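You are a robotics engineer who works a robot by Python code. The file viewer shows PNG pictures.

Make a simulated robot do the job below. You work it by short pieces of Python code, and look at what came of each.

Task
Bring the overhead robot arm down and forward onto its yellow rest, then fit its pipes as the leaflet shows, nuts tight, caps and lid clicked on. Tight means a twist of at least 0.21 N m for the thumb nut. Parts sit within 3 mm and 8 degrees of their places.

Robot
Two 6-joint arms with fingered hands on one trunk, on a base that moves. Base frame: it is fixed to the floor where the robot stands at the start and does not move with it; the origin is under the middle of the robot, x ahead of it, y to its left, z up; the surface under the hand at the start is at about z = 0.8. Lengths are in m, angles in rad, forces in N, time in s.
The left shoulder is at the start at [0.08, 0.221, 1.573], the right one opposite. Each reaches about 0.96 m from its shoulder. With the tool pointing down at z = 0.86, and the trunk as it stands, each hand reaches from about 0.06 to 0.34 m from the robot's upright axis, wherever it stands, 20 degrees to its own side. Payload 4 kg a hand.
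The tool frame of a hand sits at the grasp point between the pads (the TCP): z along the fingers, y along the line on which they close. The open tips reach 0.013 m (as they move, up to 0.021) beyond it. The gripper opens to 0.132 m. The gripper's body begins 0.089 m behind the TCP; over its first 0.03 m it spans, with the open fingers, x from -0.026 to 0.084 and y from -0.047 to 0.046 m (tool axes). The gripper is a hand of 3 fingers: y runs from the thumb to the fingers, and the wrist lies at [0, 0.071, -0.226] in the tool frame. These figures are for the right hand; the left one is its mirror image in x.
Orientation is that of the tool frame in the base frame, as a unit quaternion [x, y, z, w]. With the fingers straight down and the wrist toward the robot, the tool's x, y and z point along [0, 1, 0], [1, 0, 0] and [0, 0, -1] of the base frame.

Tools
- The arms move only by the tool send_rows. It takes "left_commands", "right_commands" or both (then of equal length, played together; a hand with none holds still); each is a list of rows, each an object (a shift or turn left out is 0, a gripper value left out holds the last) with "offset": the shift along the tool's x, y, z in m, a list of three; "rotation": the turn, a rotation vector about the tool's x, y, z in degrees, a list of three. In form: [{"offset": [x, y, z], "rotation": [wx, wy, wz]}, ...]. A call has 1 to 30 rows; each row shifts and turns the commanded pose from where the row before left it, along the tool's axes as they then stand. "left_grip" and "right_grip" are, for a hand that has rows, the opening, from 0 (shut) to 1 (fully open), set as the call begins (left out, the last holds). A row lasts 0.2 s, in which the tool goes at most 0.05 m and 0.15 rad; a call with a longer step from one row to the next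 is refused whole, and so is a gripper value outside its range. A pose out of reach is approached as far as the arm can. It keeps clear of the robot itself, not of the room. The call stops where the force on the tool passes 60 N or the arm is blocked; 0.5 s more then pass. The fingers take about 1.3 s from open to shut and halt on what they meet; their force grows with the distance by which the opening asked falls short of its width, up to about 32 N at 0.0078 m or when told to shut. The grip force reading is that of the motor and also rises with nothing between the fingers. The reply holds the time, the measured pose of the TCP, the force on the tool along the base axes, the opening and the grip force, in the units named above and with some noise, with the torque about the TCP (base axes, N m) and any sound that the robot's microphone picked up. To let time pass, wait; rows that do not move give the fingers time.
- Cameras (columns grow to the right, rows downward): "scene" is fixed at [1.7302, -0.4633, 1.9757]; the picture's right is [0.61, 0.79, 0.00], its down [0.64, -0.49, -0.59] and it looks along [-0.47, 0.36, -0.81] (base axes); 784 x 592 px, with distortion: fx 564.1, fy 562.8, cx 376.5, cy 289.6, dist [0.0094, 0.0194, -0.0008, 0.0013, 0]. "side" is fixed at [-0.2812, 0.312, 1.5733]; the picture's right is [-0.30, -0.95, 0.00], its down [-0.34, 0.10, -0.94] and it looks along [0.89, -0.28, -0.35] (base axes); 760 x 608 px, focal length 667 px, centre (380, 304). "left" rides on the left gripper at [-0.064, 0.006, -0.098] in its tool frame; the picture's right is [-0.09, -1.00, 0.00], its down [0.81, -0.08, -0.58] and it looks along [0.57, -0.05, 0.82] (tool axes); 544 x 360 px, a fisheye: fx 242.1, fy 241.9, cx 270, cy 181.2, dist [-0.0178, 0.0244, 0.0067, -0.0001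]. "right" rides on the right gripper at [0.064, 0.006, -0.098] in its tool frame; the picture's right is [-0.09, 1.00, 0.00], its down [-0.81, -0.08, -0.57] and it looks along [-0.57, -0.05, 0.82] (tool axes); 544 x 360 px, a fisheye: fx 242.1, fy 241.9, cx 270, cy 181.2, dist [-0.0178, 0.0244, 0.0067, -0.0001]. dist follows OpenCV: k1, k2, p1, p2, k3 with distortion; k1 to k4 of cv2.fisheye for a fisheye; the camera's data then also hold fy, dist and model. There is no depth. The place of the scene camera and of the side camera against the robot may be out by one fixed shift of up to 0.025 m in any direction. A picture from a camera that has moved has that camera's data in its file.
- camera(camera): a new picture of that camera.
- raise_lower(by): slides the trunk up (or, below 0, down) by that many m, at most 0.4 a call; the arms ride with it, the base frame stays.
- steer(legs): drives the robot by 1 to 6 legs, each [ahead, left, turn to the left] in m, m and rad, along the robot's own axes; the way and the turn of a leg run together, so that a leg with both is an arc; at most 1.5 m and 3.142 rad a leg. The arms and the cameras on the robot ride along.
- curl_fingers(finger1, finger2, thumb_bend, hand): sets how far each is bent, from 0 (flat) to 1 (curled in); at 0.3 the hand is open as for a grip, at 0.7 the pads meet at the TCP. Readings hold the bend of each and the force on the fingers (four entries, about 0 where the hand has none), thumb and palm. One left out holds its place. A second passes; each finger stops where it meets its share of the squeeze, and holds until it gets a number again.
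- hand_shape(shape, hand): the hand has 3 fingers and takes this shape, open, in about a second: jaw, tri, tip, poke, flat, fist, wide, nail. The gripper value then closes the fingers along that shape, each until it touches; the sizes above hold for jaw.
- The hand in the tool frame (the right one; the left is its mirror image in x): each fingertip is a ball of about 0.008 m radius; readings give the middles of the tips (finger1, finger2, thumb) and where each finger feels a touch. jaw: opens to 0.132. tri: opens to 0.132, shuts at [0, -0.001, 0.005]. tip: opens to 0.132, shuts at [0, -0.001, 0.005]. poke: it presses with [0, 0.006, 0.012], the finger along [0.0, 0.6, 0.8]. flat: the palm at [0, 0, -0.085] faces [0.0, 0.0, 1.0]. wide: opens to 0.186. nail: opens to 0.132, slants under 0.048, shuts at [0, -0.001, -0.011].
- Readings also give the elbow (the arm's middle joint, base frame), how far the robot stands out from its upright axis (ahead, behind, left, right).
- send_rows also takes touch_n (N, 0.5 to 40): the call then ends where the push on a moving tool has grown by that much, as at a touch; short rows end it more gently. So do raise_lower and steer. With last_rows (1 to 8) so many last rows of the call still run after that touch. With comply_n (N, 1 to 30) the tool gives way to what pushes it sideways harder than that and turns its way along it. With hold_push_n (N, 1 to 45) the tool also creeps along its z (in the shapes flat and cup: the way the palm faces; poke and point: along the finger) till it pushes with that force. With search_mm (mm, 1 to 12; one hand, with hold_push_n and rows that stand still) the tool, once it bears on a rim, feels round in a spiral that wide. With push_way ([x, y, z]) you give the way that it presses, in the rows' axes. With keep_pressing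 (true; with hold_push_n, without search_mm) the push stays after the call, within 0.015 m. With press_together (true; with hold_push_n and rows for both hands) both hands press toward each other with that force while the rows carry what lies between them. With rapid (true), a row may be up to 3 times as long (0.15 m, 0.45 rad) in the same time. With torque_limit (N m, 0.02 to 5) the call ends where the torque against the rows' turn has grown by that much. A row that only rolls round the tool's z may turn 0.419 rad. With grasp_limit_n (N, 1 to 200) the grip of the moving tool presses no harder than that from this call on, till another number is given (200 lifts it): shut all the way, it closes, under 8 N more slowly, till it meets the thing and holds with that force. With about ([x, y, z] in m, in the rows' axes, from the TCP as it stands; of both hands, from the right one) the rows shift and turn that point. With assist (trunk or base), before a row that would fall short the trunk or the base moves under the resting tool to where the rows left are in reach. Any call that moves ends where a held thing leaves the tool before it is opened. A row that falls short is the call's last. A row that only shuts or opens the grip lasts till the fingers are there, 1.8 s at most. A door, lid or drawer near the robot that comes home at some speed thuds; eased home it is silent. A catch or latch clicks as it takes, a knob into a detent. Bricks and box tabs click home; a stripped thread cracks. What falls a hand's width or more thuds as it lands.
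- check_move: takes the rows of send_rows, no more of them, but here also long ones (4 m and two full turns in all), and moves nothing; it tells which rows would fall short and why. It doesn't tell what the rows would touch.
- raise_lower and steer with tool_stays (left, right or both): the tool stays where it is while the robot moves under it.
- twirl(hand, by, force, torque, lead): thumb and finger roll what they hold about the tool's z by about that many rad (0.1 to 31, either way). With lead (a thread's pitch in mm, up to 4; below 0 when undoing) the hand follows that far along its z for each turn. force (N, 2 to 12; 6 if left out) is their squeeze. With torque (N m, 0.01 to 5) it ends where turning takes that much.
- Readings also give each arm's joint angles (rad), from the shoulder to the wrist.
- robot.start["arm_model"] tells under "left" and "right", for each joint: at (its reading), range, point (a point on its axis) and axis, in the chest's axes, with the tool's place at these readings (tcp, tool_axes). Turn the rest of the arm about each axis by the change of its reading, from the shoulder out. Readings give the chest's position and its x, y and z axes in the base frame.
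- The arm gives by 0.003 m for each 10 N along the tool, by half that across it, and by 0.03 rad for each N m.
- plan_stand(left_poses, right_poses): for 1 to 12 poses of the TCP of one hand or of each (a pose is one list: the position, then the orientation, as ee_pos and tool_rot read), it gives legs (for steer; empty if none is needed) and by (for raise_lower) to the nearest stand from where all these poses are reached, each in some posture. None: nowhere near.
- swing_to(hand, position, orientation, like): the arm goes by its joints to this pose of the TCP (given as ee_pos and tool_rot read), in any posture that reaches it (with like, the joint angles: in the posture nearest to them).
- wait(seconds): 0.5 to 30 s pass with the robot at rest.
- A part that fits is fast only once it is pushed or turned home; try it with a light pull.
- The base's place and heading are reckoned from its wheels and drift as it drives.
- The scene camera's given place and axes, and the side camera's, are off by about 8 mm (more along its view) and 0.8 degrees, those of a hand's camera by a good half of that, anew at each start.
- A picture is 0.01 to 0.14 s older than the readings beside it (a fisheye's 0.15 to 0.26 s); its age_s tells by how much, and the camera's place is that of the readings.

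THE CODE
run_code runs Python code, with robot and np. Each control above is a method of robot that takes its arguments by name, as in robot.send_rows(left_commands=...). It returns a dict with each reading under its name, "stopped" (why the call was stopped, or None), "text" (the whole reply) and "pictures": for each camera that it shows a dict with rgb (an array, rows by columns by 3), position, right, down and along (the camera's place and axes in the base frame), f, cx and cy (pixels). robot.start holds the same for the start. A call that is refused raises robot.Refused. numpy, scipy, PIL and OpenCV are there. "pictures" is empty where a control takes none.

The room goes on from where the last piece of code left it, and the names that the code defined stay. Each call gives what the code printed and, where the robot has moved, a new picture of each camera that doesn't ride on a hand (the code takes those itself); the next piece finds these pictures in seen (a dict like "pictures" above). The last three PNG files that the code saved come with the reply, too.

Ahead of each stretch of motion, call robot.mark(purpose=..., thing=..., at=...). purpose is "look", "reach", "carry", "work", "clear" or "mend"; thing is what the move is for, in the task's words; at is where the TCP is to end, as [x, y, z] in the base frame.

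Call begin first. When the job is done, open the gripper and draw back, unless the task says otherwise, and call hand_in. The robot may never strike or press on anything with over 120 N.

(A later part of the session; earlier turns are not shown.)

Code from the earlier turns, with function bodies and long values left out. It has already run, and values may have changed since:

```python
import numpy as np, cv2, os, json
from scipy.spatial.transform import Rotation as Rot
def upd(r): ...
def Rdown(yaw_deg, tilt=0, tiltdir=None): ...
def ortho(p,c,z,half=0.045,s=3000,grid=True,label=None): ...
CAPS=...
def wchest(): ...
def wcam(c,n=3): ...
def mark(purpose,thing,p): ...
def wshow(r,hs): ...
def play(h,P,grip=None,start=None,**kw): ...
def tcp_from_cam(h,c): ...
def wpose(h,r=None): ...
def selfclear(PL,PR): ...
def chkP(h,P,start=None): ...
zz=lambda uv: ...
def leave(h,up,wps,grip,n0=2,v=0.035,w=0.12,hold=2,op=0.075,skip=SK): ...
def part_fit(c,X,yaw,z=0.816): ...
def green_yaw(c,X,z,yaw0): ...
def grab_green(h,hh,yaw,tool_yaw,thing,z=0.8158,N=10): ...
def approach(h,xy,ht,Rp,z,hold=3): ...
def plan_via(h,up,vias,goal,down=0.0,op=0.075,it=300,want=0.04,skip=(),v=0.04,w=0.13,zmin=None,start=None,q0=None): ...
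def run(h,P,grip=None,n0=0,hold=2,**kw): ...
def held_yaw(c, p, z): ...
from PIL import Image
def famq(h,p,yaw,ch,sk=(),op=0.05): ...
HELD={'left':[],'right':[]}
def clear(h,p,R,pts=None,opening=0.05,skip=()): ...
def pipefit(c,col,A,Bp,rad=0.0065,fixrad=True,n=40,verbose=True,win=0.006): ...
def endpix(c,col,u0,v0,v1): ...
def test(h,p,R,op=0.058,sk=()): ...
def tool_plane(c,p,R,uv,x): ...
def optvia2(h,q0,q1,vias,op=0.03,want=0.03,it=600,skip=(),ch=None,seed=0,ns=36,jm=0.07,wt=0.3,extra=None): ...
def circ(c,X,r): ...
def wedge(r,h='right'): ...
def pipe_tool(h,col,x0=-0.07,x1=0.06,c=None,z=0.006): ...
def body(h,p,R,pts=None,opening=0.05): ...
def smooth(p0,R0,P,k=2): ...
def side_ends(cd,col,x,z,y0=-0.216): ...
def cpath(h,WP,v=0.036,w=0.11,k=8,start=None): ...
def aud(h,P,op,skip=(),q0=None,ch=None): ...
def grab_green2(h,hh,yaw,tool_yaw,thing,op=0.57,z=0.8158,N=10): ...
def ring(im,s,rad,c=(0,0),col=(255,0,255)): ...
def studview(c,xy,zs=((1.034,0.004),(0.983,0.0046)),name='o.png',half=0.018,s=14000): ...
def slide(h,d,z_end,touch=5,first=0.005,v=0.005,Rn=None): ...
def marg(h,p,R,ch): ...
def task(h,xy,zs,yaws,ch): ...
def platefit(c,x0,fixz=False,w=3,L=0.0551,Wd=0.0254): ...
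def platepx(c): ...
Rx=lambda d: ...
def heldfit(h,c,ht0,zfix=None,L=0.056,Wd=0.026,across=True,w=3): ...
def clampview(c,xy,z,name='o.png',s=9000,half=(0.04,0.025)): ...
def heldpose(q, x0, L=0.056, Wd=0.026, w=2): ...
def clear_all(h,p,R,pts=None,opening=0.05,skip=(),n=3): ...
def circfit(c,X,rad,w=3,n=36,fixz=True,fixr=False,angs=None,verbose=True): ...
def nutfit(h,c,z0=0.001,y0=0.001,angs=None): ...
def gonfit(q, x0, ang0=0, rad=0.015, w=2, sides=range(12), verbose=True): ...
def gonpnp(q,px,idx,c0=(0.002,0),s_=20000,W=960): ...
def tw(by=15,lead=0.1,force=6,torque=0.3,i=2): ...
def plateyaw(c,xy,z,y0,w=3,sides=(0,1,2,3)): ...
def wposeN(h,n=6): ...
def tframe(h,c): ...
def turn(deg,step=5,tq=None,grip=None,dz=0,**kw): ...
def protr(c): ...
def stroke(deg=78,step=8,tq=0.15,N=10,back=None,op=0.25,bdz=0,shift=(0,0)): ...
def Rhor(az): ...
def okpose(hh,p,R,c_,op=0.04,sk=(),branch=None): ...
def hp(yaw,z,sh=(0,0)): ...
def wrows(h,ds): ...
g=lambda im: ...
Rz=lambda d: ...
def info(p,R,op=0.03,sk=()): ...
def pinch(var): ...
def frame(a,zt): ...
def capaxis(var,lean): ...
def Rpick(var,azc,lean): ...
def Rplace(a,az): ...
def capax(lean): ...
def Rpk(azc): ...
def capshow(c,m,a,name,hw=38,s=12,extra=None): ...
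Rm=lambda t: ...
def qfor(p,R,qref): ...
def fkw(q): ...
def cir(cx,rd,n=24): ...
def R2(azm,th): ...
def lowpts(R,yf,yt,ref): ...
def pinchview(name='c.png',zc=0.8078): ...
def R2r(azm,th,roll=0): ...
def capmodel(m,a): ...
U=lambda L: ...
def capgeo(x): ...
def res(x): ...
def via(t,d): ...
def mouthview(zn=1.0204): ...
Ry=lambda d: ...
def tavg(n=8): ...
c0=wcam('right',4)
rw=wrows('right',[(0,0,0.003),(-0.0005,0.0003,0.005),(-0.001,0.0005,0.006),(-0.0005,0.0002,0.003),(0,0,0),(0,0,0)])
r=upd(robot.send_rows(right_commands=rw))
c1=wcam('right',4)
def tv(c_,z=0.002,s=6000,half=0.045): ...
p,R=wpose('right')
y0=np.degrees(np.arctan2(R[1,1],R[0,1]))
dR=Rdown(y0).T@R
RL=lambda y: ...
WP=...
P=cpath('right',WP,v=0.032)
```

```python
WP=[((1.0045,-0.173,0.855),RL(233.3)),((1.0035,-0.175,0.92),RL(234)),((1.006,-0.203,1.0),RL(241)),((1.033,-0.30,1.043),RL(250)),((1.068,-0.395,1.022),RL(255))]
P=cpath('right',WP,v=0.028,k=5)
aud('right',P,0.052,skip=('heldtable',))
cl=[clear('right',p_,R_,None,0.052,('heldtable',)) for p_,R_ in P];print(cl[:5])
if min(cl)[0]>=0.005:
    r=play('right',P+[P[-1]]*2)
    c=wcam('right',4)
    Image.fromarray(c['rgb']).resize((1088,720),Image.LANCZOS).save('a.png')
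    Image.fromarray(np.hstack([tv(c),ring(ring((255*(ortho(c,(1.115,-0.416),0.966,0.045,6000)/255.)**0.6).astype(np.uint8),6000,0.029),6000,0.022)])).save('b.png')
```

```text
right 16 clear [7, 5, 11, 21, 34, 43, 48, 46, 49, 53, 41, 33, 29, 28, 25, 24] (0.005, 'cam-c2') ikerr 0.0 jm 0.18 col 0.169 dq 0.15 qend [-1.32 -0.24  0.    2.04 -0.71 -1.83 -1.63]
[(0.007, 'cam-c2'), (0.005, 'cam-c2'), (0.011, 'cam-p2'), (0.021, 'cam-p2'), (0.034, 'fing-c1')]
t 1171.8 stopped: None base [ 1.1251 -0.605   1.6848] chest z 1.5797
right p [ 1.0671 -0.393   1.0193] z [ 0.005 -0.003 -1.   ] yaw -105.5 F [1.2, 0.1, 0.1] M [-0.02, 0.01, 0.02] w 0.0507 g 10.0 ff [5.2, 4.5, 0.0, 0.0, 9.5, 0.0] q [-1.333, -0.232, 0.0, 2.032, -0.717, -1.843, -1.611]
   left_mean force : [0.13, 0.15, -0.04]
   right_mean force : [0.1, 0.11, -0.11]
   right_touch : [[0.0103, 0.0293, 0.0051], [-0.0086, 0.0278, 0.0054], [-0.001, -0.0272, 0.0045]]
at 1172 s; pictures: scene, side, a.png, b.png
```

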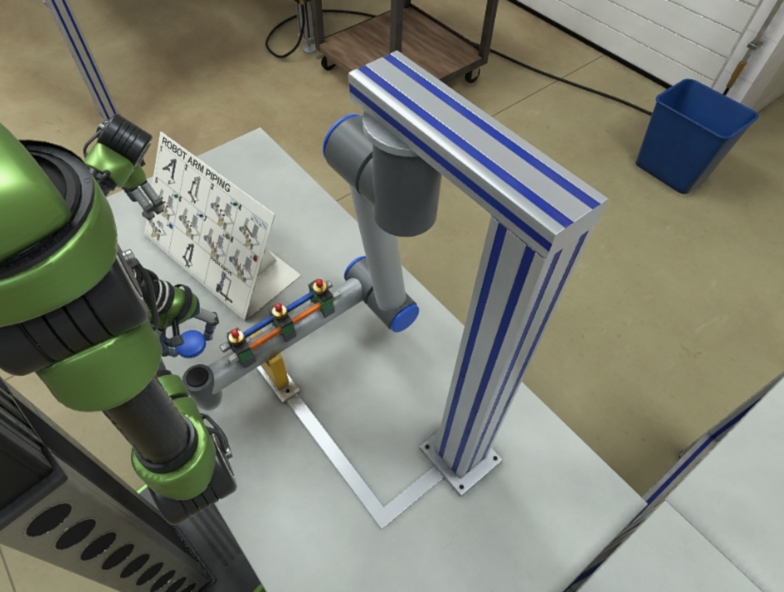

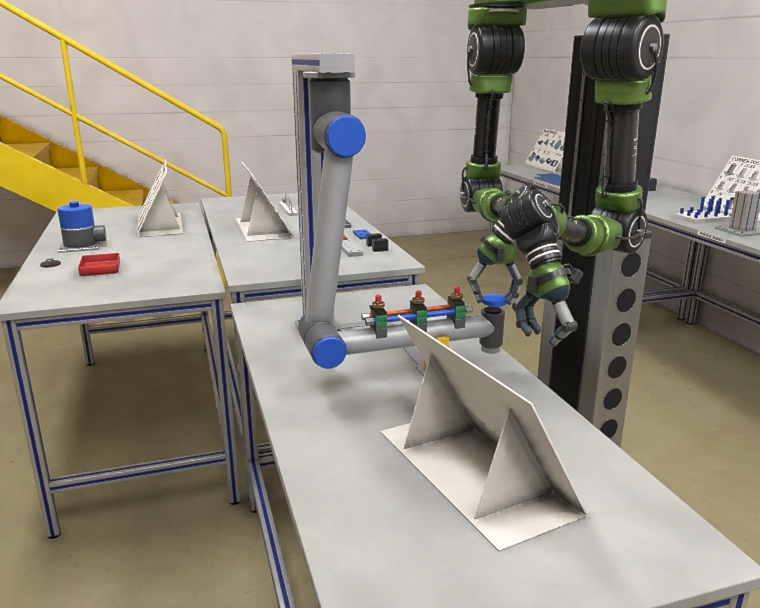

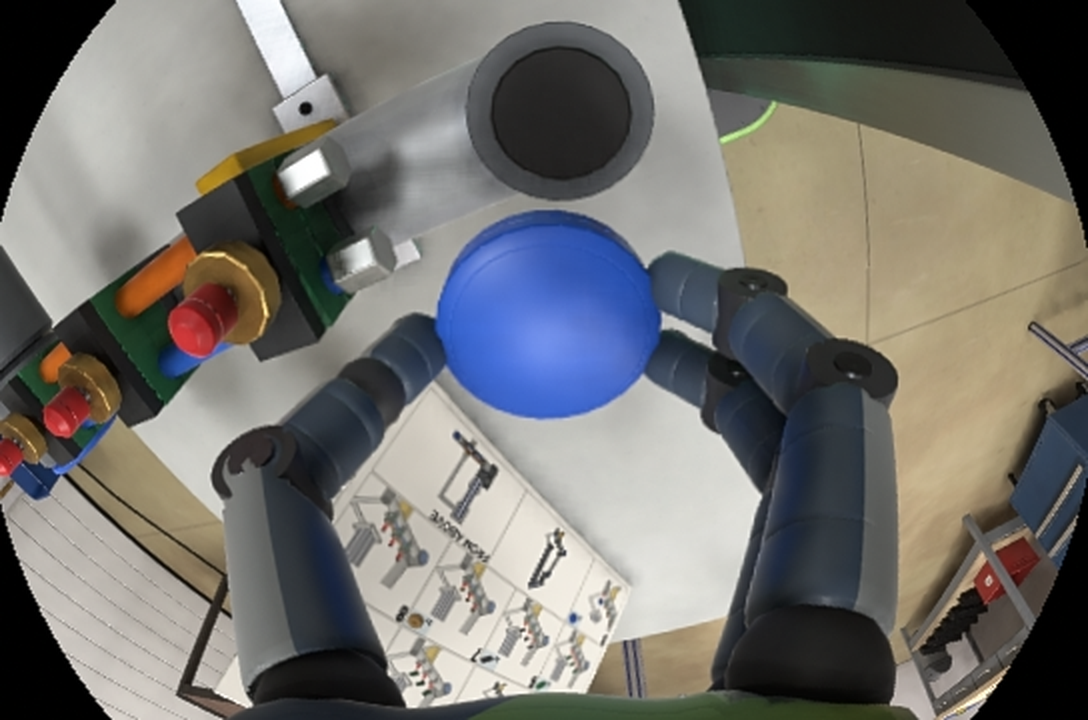

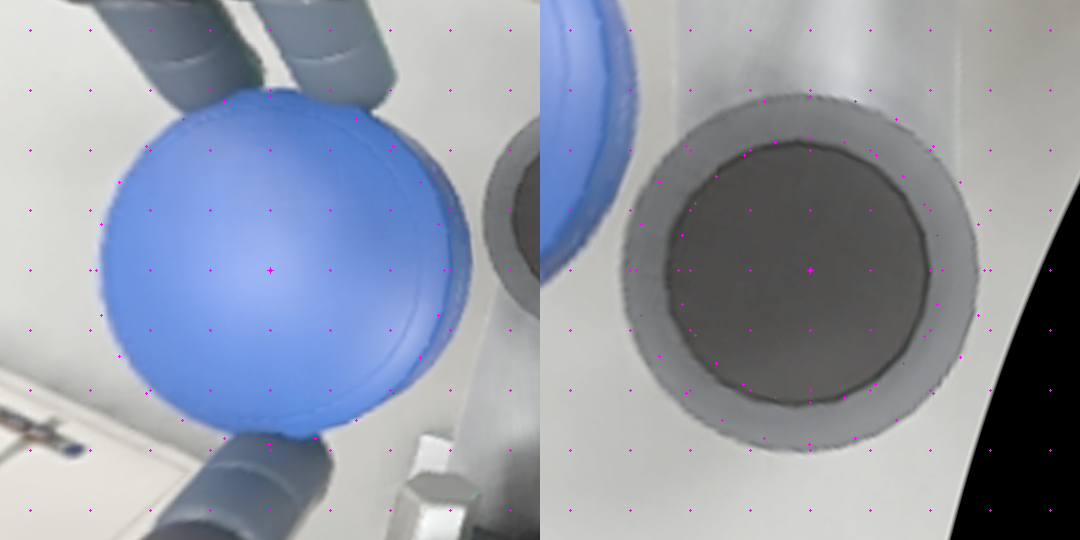

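```python
HC=np.array([1.1131,-0.4165]);LO=np.array([0.0005,0.001,0.013])
Rh=RL(255)
def tgt(zb): return np.r_[HC,zb]-Rh@LO
print(tgt(0.978))
P=cpath('right',[(tgt(0.995)+[-0.012,0.005,0],Rh),(tgt(0.978),Rh)],v=0.016,k=3)
aud('right',P+[(tgt(0.965),Rh)],0.052,skip=('wr',));print([clear('right',p_,R_,None,0.052,('wr','fore')) for p_,R_ in P+[(tgt(0.965),Rh)]]);print(clear('right',tgt(0.965),Rh,None,0.069,('wr','fore')))
r=play('right',P+[P[-1]]*2)
c=wcam('right',4)
Image.fromarray(c['rgb']).resize((1088,720),Image.LANCZOS).save('a.png')
def gv(c_,xy,z,rs,s=6000,half=0.045):
    o=(255*(ortho(c_,xy,z,half,s)/255.)**0.6).astype(np.uint8)
    for r_ in rs:o=ring(o,s,r_)
    return o
pc,Rcam=tcp_from_cam('right',c);lb=pc+Rcam@LO;print('lid bottom centre',lb.round(4))
Image.fromarray(np.hstack([gv(c,HC,lb[2],[0.029]),gv(c,HC,0.966,[0.0297,0.022])])).save('b.png')
```

```text
[ 1.1129 -0.4153  0.991 ]
right 7 clear [20, 17, 16, 17, 17, 16, 6] (0.006, 'held-fore') ikerr 0.0 jm 0.18 col 0.193 dq 0.04 qend [-1.37 -0.38  0.    2.02 -0.69 -1.74 -1.48]
[(0.02, 'fing-k3'), (0.017, 'fing-k3'), (0.016, 'fing-k3'), (0.017, 'fing-n3'), (0.017, 'fing-n3'), (0.016, 'fing-orange'), (0.009, 'fing-orange')]
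(0.008, 'fing-orange')
t 1173.4 stopped: None base [ 1.1251 -0.605   1.6848] chest z 1.5797
right p [ 1.1117 -0.4185  0.9909] z [-0.006 -0.007 -1.   ] yaw -104.6 F [-0.3, 0.7, -0.6] M [0.0, 0.0, -0.03] w 0.0506 g 9.6 ff [5.1, 4.4, 0.1, 0.0, 9.2, 0.0] q [-1.407, -0.374, 0.0, 2.059, -0.695, -1.785, -1.485]
   left_mean force : [-0.39, 0.2, 0.03]
   right_mean force : [0.19, -0.26, -0.78]
   right_touch : [[0.0098, 0.0279, 0.0048], [-0.0088, 0.0276, 0.0052], [-0.0006, -0.0274, 0.0042]]
lid bottom centre [ 1.1118 -0.4197  0.9779]
at 1173 s; pictures: scene, side, a.png, b.png
```

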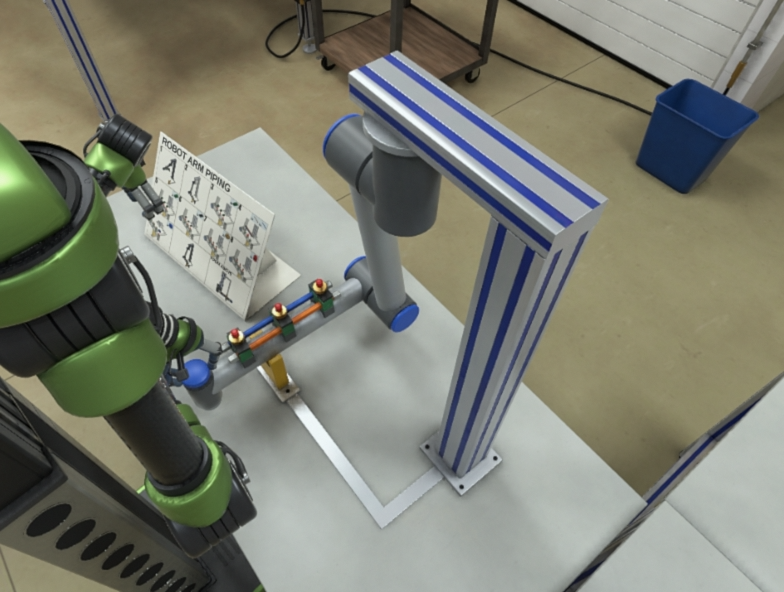

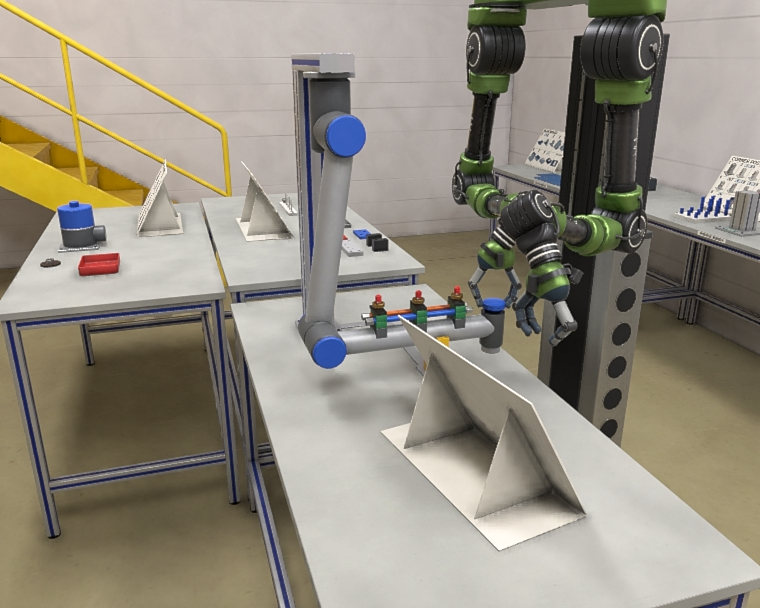

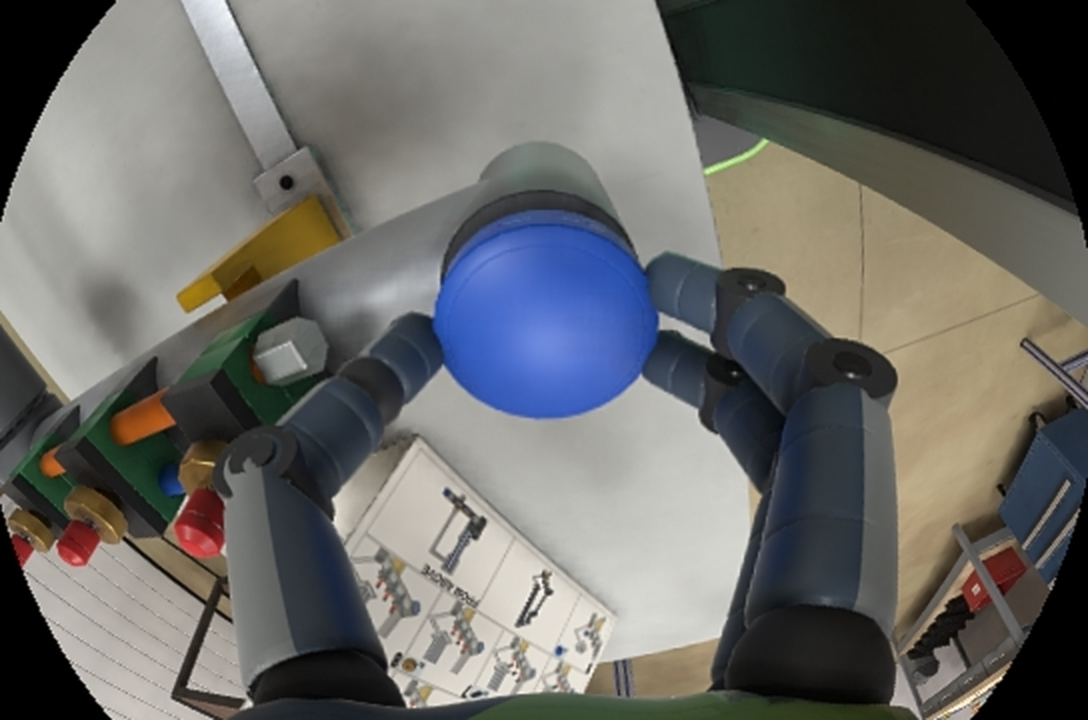

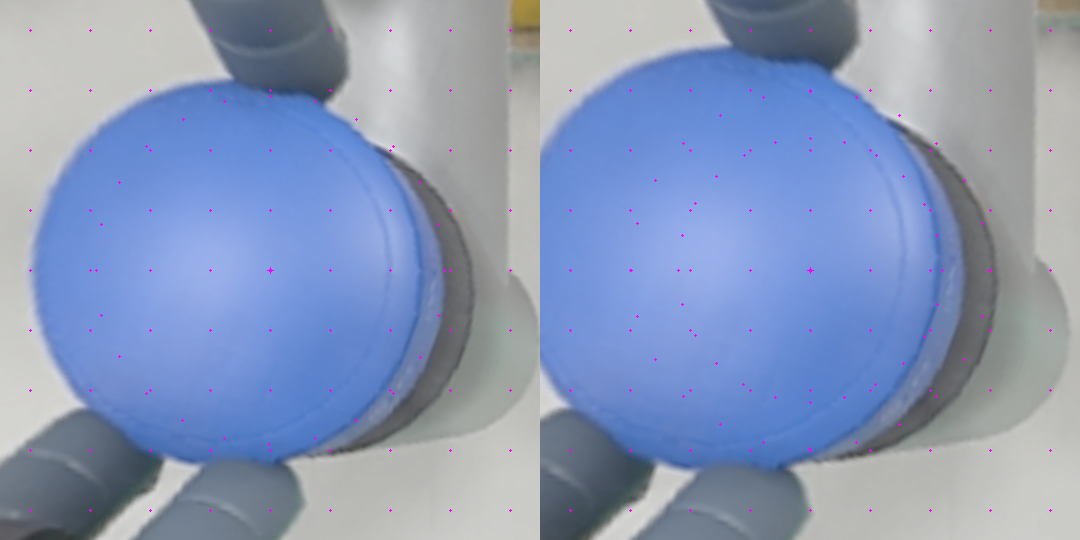

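```python
from scipy.optimize import least_squares
from scipy.ndimage import map_coordinates,gaussian_filter1d
def edgefit(c_,xy,z,r0,angs,chan,sign,Rfix=None,win=0.003):
    s=10000;half=0.045;o=ortho(c_,xy,z,half,s,grid=False).astype(float);f=chan(o);n=o.shape[0];pts=[]
    rr=np.linspace(r0-win,r0+win,61)
    for a in np.radians(angs):
        v=map_coordinates(f,[n/2-.5-rr*np.sin(a)*s,n/2-.5+rr*np.cos(a)*s],order=1);d=sign*np.gradient(gaussian_filter1d(v,2));i=d.argmax();pts.append([rr[i]*np.cos(a),rr[i]*np.sin(a)])
    pts=np.array(pts)
    if Rfix: res=least_squares(lambda q:np.hypot(*(pts-q).T)-Rfix,[0,0],loss='soft_l1',f_scale=0.0002);q=np.r_[res.x,Rfix]
    else: res=least_squares(lambda q:np.hypot(*(pts-q[:2]).T)-q[2],[0,0,r0],loss='soft_l1',f_scale=0.0002);q=res.x
    return (np.array(xy)+q[:2]).round(4),round(q[2],4),round(float(np.median(np.abs(res.fun))),5)
lum=lambda o:o.mean(2);blue=lambda o:o[...,2]-o[...,0]
c=wcam('right',6);pc,Rcam=tcp_from_cam('right',c);lb=pc+Rcam@LO;print('model lid bottom',lb.round(4))
for z in (0.964,0.966,0.968):
    print('housing',z,edgefit(c,HC+[0.0008,-0.0016],z,0.0297,np.arange(-80,55,3),lum,1),edgefit(c,HC+[0.0008,-0.0016],z,0.0297,np.arange(-80,55,3),lum,1,0.0297*(1.117-z)/(1.117-0.966)))
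for dz in (-0.001,0,0.001):
    print('lid bottom',dz,edgefit(c,lb[:2],lb[2]+dz,0.029,np.arange(-65,40,3),blue,-1),edgefit(c,lb[:2],lb[2]+dz,0.029,np.arange(-65,40,3),blue,-1,0.029))
for dz in (0.010,0.011,0.012):
    print('lid top rim',dz,edgefit(c,lb[:2],lb[2]+dz,0.029,np.r_[np.arange(105,215,3)],blue,-1,0.029))
Image.fromarray(np.hstack([np.array(Image.fromarray(wcam('scene',6)['rgb'][345:415,160:240]).resize((640,560),Image.BICUBIC)),np.array(Image.fromarray(wcam('side',6)['rgb'][280:336,460:524]).resize((640,560),Image.BICUBIC))])).save('a.png')
```

```text
model lid bottom [ 1.1118 -0.4197  0.9779]
housing 0.964 (array([ 1.1137, -0.4185]), np.float64(0.0302), 9e-05) (array([ 1.1138, -0.4185]), np.float64(0.0301), 8e-05)
housing 0.966 (array([ 1.1146, -0.4188]), np.float64(0.0298), 8e-05) (array([ 1.1147, -0.4188]), np.float64(0.0297), 8e-05)
housing 0.968 (array([ 1.1155, -0.4191]), np.float64(0.0293), 8e-05) (array([ 1.1155, -0.4191]), np.float64(0.0293), 8e-05)
lid bottom -0.001 (array([ 1.1165, -0.4189]), np.float64(0.0254), 0.00021) (array([ 1.1124, -0.4174]), np.float64(0.029), 0.00067)
lid bottom 0 (array([ 1.1168, -0.4188]), np.float64(0.0253), 0.00028) (array([ 1.1126, -0.4174]), np.float64(0.029), 0.00076)
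lid bottom 0.001 (array([ 1.1171, -0.4191]), np.float64(0.0252), 0.00019) (array([ 1.1129, -0.4174]), np.float64(0.029), 0.0008)
lid top rim 0.01 (array([ 1.1112, -0.4188]), np.float64(0.029), 0.00014)
lid top rim 0.011 (array([ 1.1121, -0.4192]), np.float64(0.029), 0.00017)
lid top rim 0.012 (array([ 1.1129, -0.4195]), np.float64(0.029), 0.00018)
at 1173 s; pictures: a.png
```

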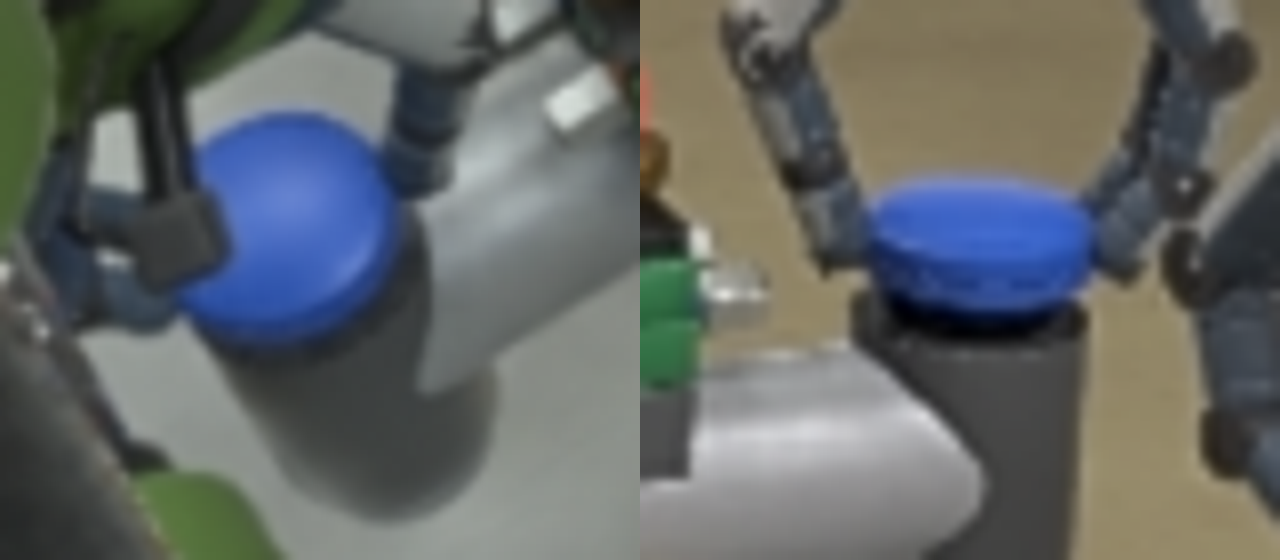

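```python
rw=wrows('right',[(0.0012,0.0006,-0.002),(0.0009,0.0004,-0.0025),(0,0,-0.0015),(0,0,0),(0,0,0)])
r=upd(robot.send_rows(right_commands=rw,touch_n=2.5));wshow(r,['right'])
def align():
    global c
    c=wcam('right',6);pc,Rcam=tcp_from_cam('right',c);lb=pc+Rcam@LO;print('model lid bottom',lb.round(4))
    lt=edgefit(c,lb[:2],lb[2]+0.011,0.029,np.r_[np.arange(105,215,3)],blue,-1,0.029);print('lid top rim',lt)
    for z in (0.964,0.965,0.966):
        hh=edgefit(c,lb[:2]+[0.0005,0],z,0.0299,np.arange(-70,45,3),lum,1,0.0297*(1.117-z)/(1.117-0.966),win=0.0025);print('housing',z,hh,'d',(hh[0]-lt[0]).round(4))
    Image.fromarray(np.hstack([gv(c,lb[:2],lb[2],[0.029]),gv(c,lb[:2],0.965,[0.0299])])).save('b.png')
    Image.fromarray(np.hstack([np.array(Image.fromarray(wcam('scene',6)['rgb'][345:415,160:240]).resize((640,560),Image.BICUBIC)),np.array(Image.fromarray(wcam('side',6)['rgb'][280:336,460:524]).resize((640,560),Image.BICUBIC))])).save('a.png')
align()
```

```text
t 1174.6 stopped: None base [ 1.1251 -0.605   1.6848] chest z 1.5797
right p [ 1.1154 -0.4167  0.9848] z [-0.005 -0.007 -1.   ] yaw -104.5 F [0.3, 0.0, 0.5] M [0.02, -0.02, -0.02] w 0.0506 g 9.9 ff [5.1, 4.5, 0.0, 0.1, 9.2, 0.0] q [-1.401, -0.382, 0.0, 2.047, -0.691, -1.766, -1.475]
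   left_mean force : [0.04, -0.81, 0.47]
   right_mean force : [-0.31, -0.32, -0.09]
   right_touch : [[0.0098, 0.0279, 0.0052], [-0.0092, 0.0285, 0.005], [-0.001, -0.028, 0.0034]]
model lid bottom [ 1.1155 -0.4179  0.9718]
lid top rim (array([ 1.1159, -0.4172]), np.float64(0.029), 0.00015)
housing 0.964 (array([ 1.1145, -0.4166]), np.float64(0.0301), 0.00044) d [-0.0014  0.0006]
housing 0.965 (array([ 1.115 , -0.4167]), np.float64(0.0299), 0.00053) d [-0.0009  0.0005]
housing 0.966 (array([ 1.1151, -0.4173]), np.float64(0.0297), 0.00027) d [-0.0008 -0.0001]
at 1175 s; pictures: scene, side, b.png, a.png
```

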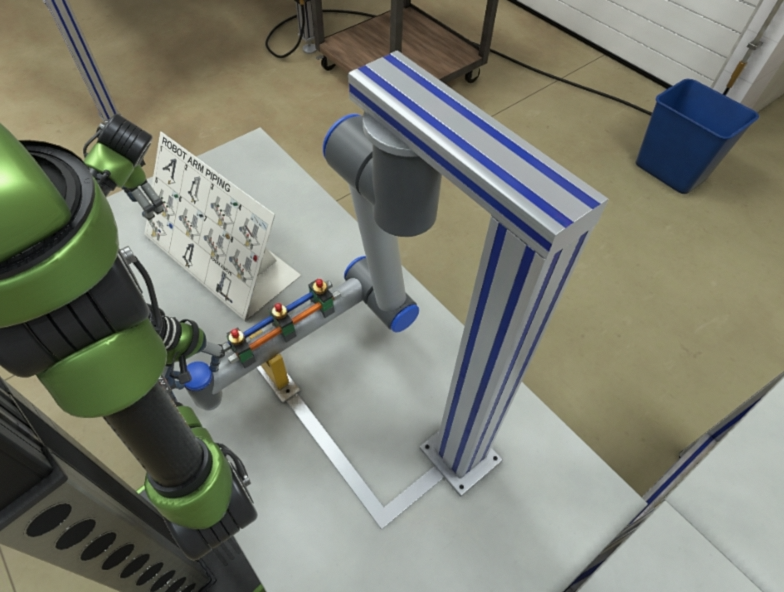

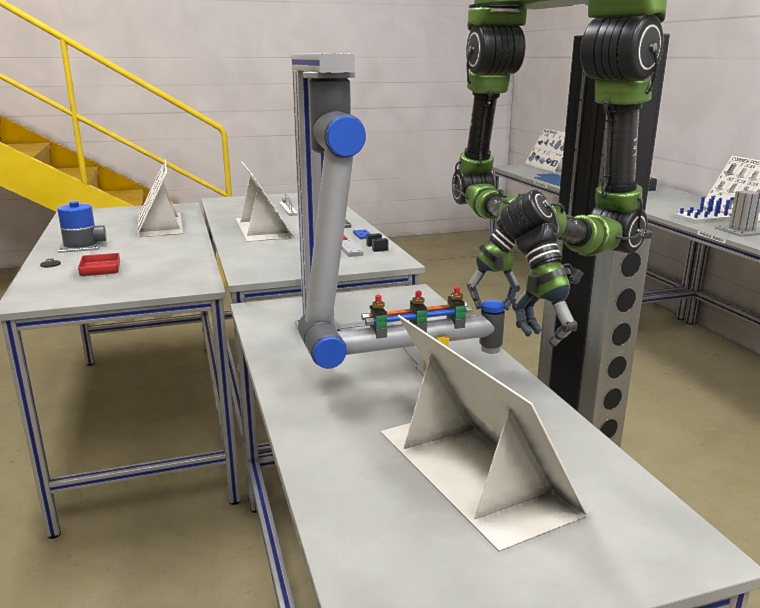

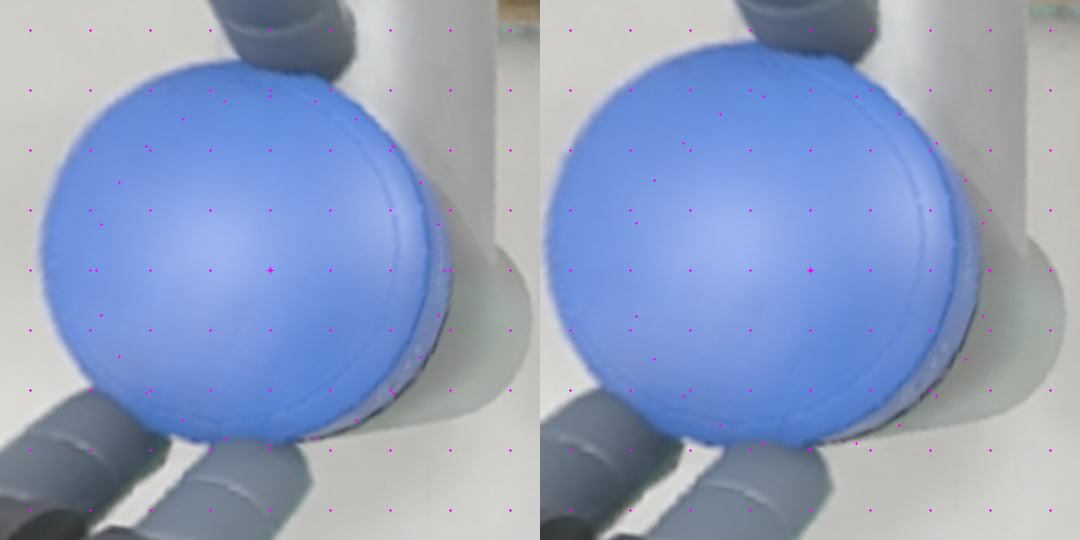

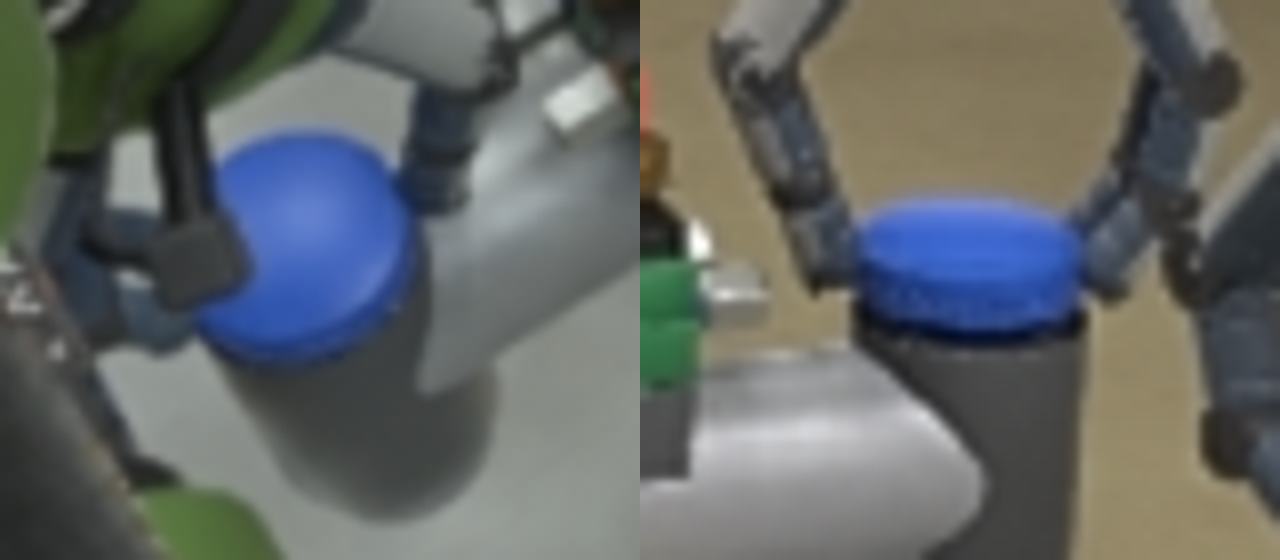

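```python
rw=wrows('right',[(-0.0007,-0.0003,-0.001),(-0.0004,-0.0001,-0.001)]+[(0,0,-0.001)]*9)
r=upd(robot.send_rows(right_commands=rw,touch_n=3));wshow(r,['right'])
align()
```

```text
t 1176.7 stopped: stopped in row 8 (right hand): the force on the tool changed by as much as was asked; the commanded pose now lies on the row's line, as far along as the tool got base [ 1.1251 -0.605   1.6848] chest z 1.5797
right p [ 1.1125 -0.4169  0.9797] z [-0.006 -0.005 -1.   ] yaw -104.6 F [-0.6, 1.1, 1.8] M [0.06, 0.0, -0.01] w 0.0505 g 10.3 ff [5.4, 4.3, 0.0, 0.0, 9.3, 0.0] q [-1.405, -0.377, 0.0, 2.032, -0.691, -1.759, -1.466]
   right_touch : [[0.01, 0.0286, 0.0046], [-0.0094, 0.0278, 0.005], [-0.0015, -0.0284, 0.0037]]
   stopped in row 8 (right hand) : the force on the tool changed by as much as was asked; the commanded pose now lies on the row's line, as far along as the tool got
model lid bottom [ 1.1127 -0.418   0.9667]
lid top rim (array([ 1.1131, -0.4171]), np.float64(0.029), 0.00013)
housing 0.964 (array([ 1.1133, -0.417 ]), np.float64(0.0301), 0.0001) d [0.0002 0.0001]
housing 0.965 (array([ 1.1138, -0.4171]), np.float64(0.0299), 9e-05) d [0.0007 0.    ]
housing 0.966 (array([ 1.1142, -0.4173]), np.float64(0.0297), 7e-05) d [ 0.0011 -0.0002]
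at 1177 s; pictures: scene, side, b.png, a.png
```

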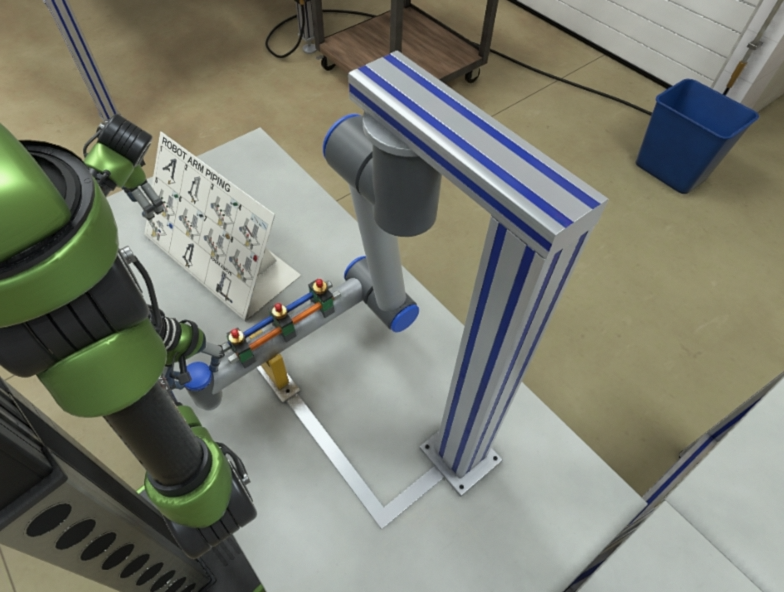

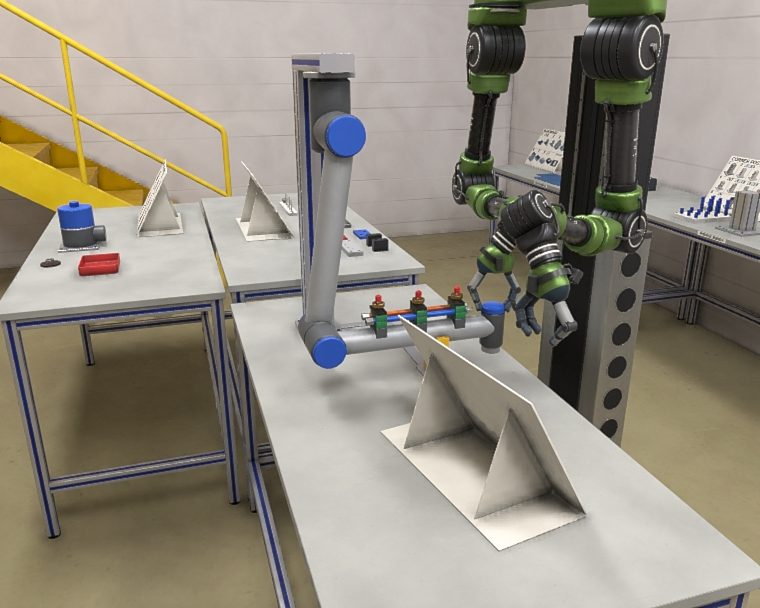

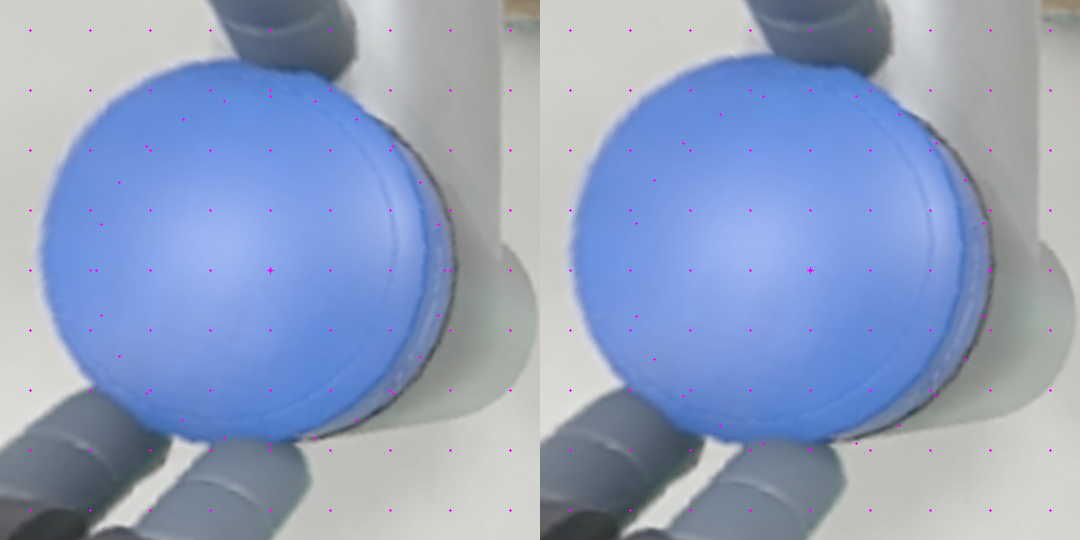

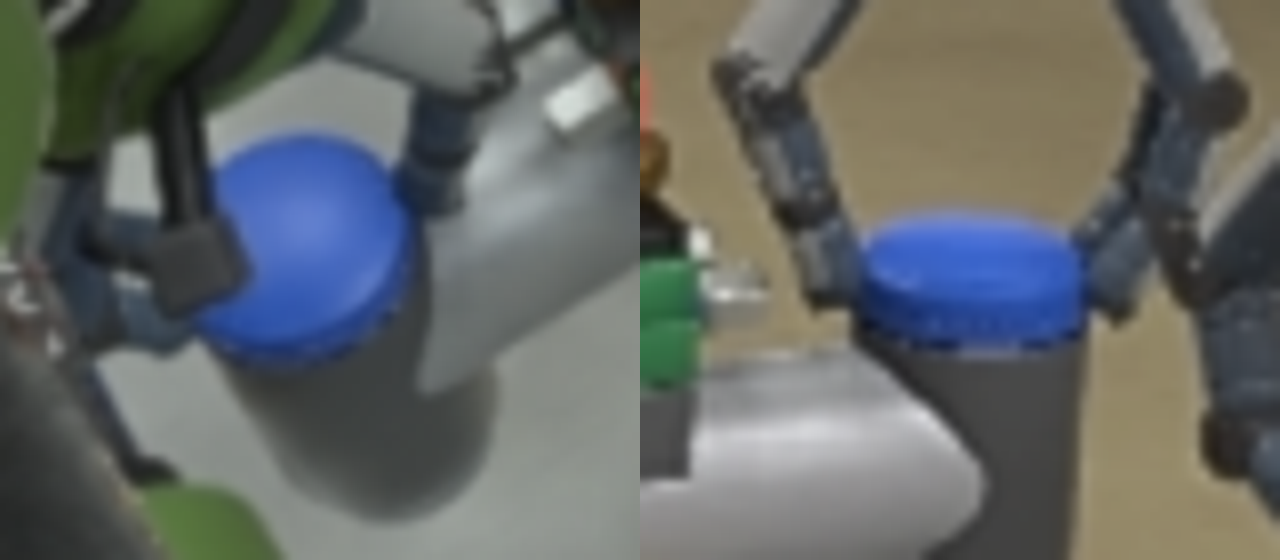

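```python
mark('work','blue lid',(1.1128,-0.4168,0.977))
rw=wrows('right',[(0,0,0)]+[(0,0,-0.001)]*8)
r=upd(robot.send_rows(right_commands=rw,right_grip=0.0,grasp_limit_n=26,touch_n=14));wshow(r,['right']);print(r['right_fingertips'])
align()
```

```text
t 1178.9 stopped: None base [ 1.1251 -0.605   1.6848] chest z 1.5784
right p [ 1.1121 -0.4164  0.9772] z [-0.008 -0.005 -1.   ] yaw -104.5 F [0.2, 1.1, 14.4] M [-0.01, 0.02, -0.01] w 0.0499 g 25.4 ff [15.5, 13.5, 0.0, 0.0, 28.3, 0.0] q [-1.401, -0.377, 0.0, 2.023, -0.691, -1.749, -1.463]
   right_touch : [[0.0106, 0.0276, 0.0042], [-0.009, 0.0285, 0.0044], [-0.0009, -0.0281, 0.0038]]
   heard : snap
[[0.0114, 0.0324, 0.0045], [-0.0115, 0.0312, 0.0043], [-0.0008, -0.033, 0.0036]]
model lid bottom [ 1.1122 -0.4175  0.9642]
lid top rim (array([ 1.1111, -0.4169]), np.float64(0.029), 0.00012)
housing 0.964 (array([ 1.113 , -0.4174]), np.float64(0.0301), 0.00011) d [ 0.0019 -0.0005]
housing 0.965 (array([ 1.1135, -0.4175]), np.float64(0.0299), 9e-05) d [ 0.0024 -0.0006]
housing 0.966 (array([ 1.114 , -0.4177]), np.float64(0.0297), 9e-05) d [ 0.0029 -0.0008]
at 1179 s; pictures: scene, side, b.png, a.png
```

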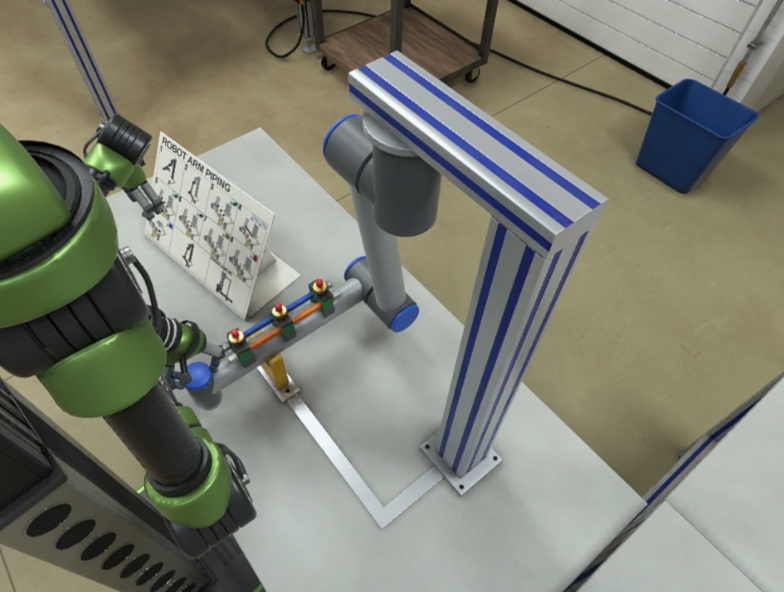

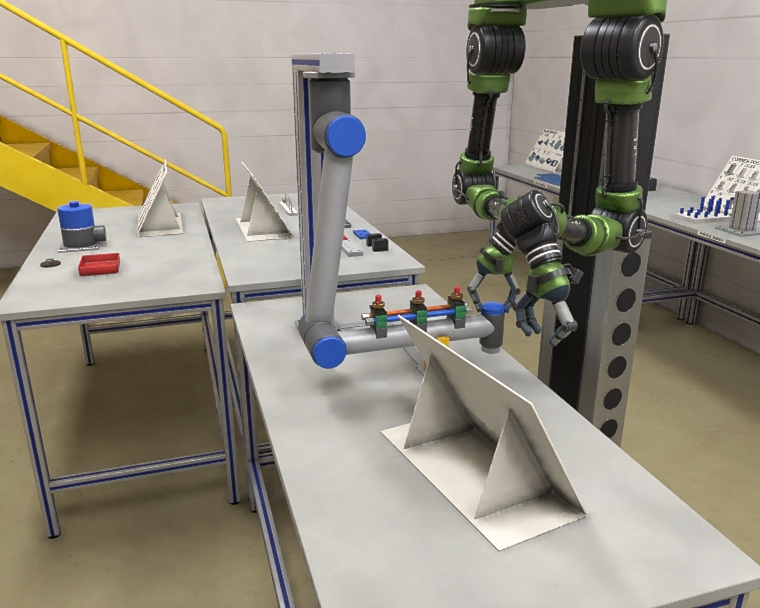

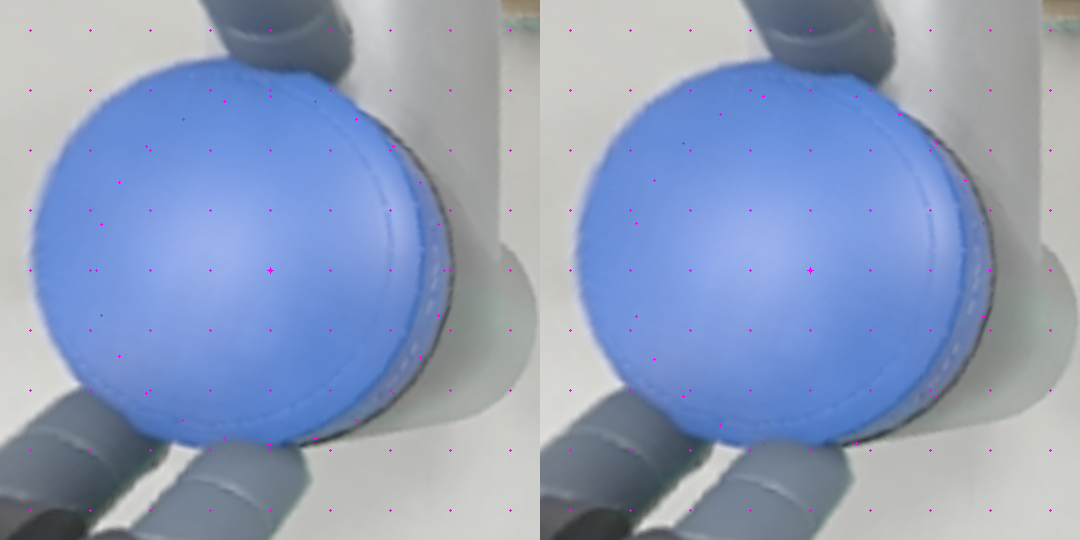

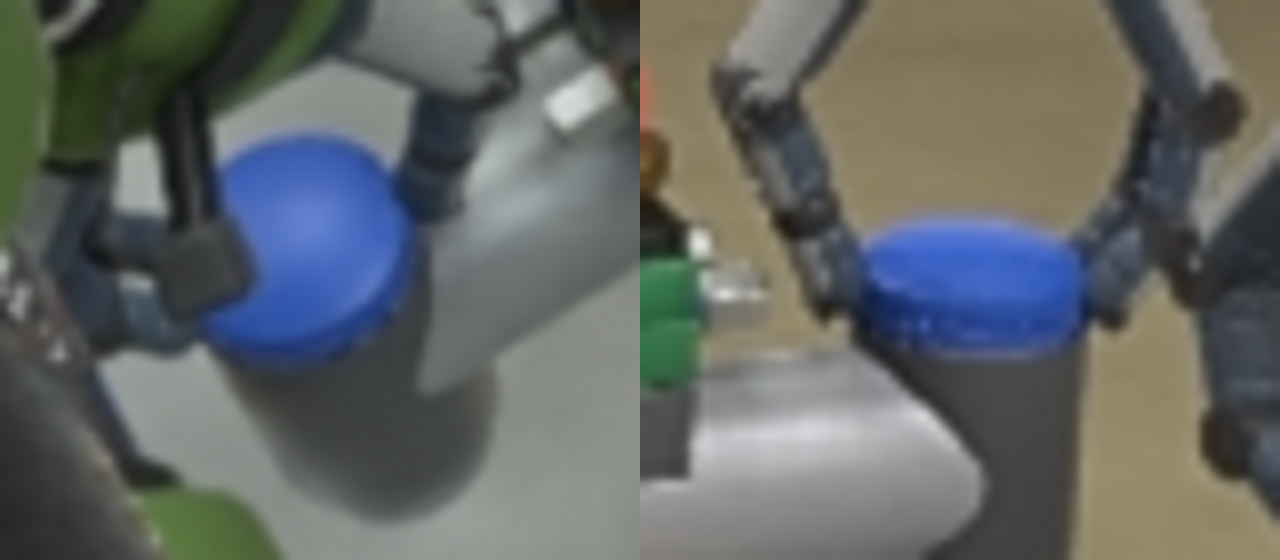

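```python
rw=wrows('right',[(0,0,0.0015)]*4+[(0,0,0.0006),(0,0,0),(0,0,0),(0,0,0)])
r=upd(robot.send_rows(right_commands=rw));wshow(r,['right']);print(r['right_fingertips'])
```

```text
t 1180.5 stopped: None base [ 1.125  -0.605   1.6848] chest z 1.5799
right p [ 1.1127 -0.4164  0.9796] z [-0.004 -0.007 -1.   ] yaw -104.6 F [-1.6, -1.6, -1.4] M [0.04, -0.02, 0.02] w 0.0499 g 26.1 ff [15.1, 13.7, 0.0, 0.1, 26.9, 0.0] q [-1.401, -0.377, 0.0, 2.026, -0.691, -1.756, -1.464]
   left_mean force : [0.09, -0.14, 0.07]
   right_mean force : [-1.34, -0.38, -1.42]
   right_touch : [[0.0101, 0.0276, 0.0043], [-0.0082, 0.0275, 0.0046], [-0.0009, -0.0276, 0.0039]]
[[0.0114, 0.0324, 0.0045], [-0.0115, 0.0312, 0.0043], [-0.0008, -0.033, 0.0036]]
at 1181 s; pictures: scene, side
```

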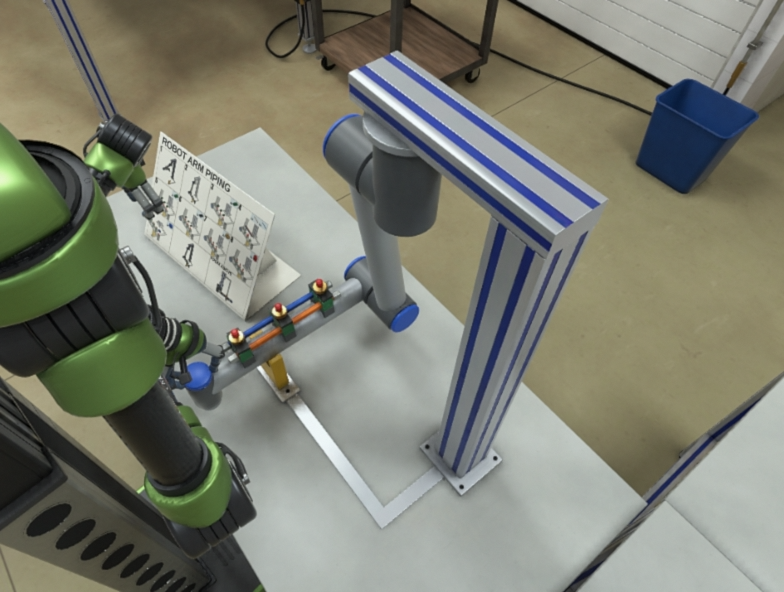

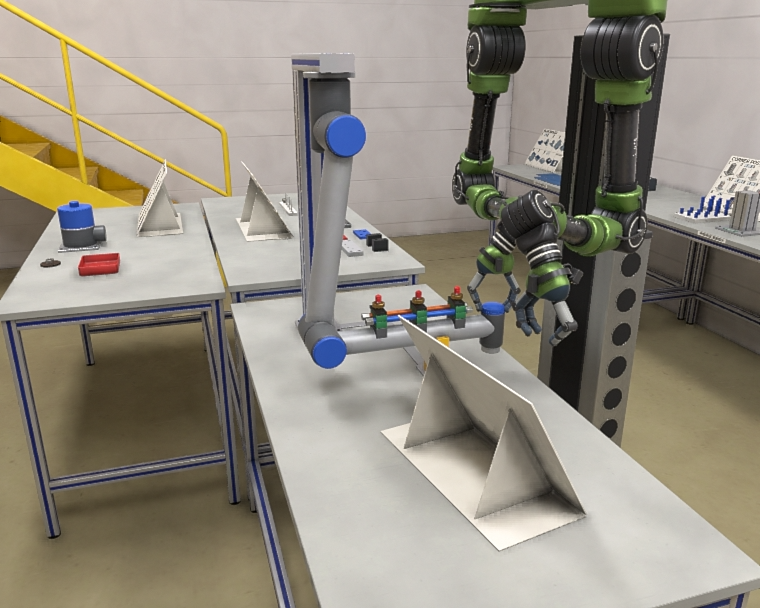

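```python
rw=wrows('right',[(0,0,0.0008),(0,0,0),(0,0,0),(0,0,0)])
r=upd(robot.send_rows(right_commands=rw));wshow(r,['right'])
align()
```

```text
t 1181.4 stopped: None base [ 1.1251 -0.605   1.6848] chest z 1.5801
right p [ 1.1126 -0.4165  0.9796] z [-0.004 -0.007 -1.   ] yaw -104.6 F [-0.3, 1.5, -3.3] M [0.04, -0.01, -0.03] w 0.0499 g 25.7 ff [14.5, 12.9, 0.0, 0.0, 27.8, 0.1] q [-1.405, -0.375, 0.0, 2.026, -0.691, -1.758, -1.464]
   left_mean force : [0.52, -0.16, 0.31]
   right_mean force : [-0.85, 1.08, -2.1]
   right_touch : [[0.0107, 0.0275, 0.0053], [-0.0085, 0.0285, 0.005], [-0.0017, -0.0282, 0.0039]]
model lid bottom [ 1.1128 -0.4176  0.9666]
lid top rim (array([ 1.1126, -0.4171]), np.float64(0.029), 0.00015)
housing 0.964 (array([ 1.1132, -0.4171]), np.float64(0.0301), 0.00014) d [0.0006 0.    ]
housing 0.965 (array([ 1.1136, -0.4173]), np.float64(0.0299), 0.00014) d [ 0.001  -0.0002]
housing 0.966 (array([ 1.1141, -0.4174]), np.float64(0.0297), 0.00011) d [ 0.0015 -0.0003]
at 1181 s; pictures: scene, side, b.png, a.png
```

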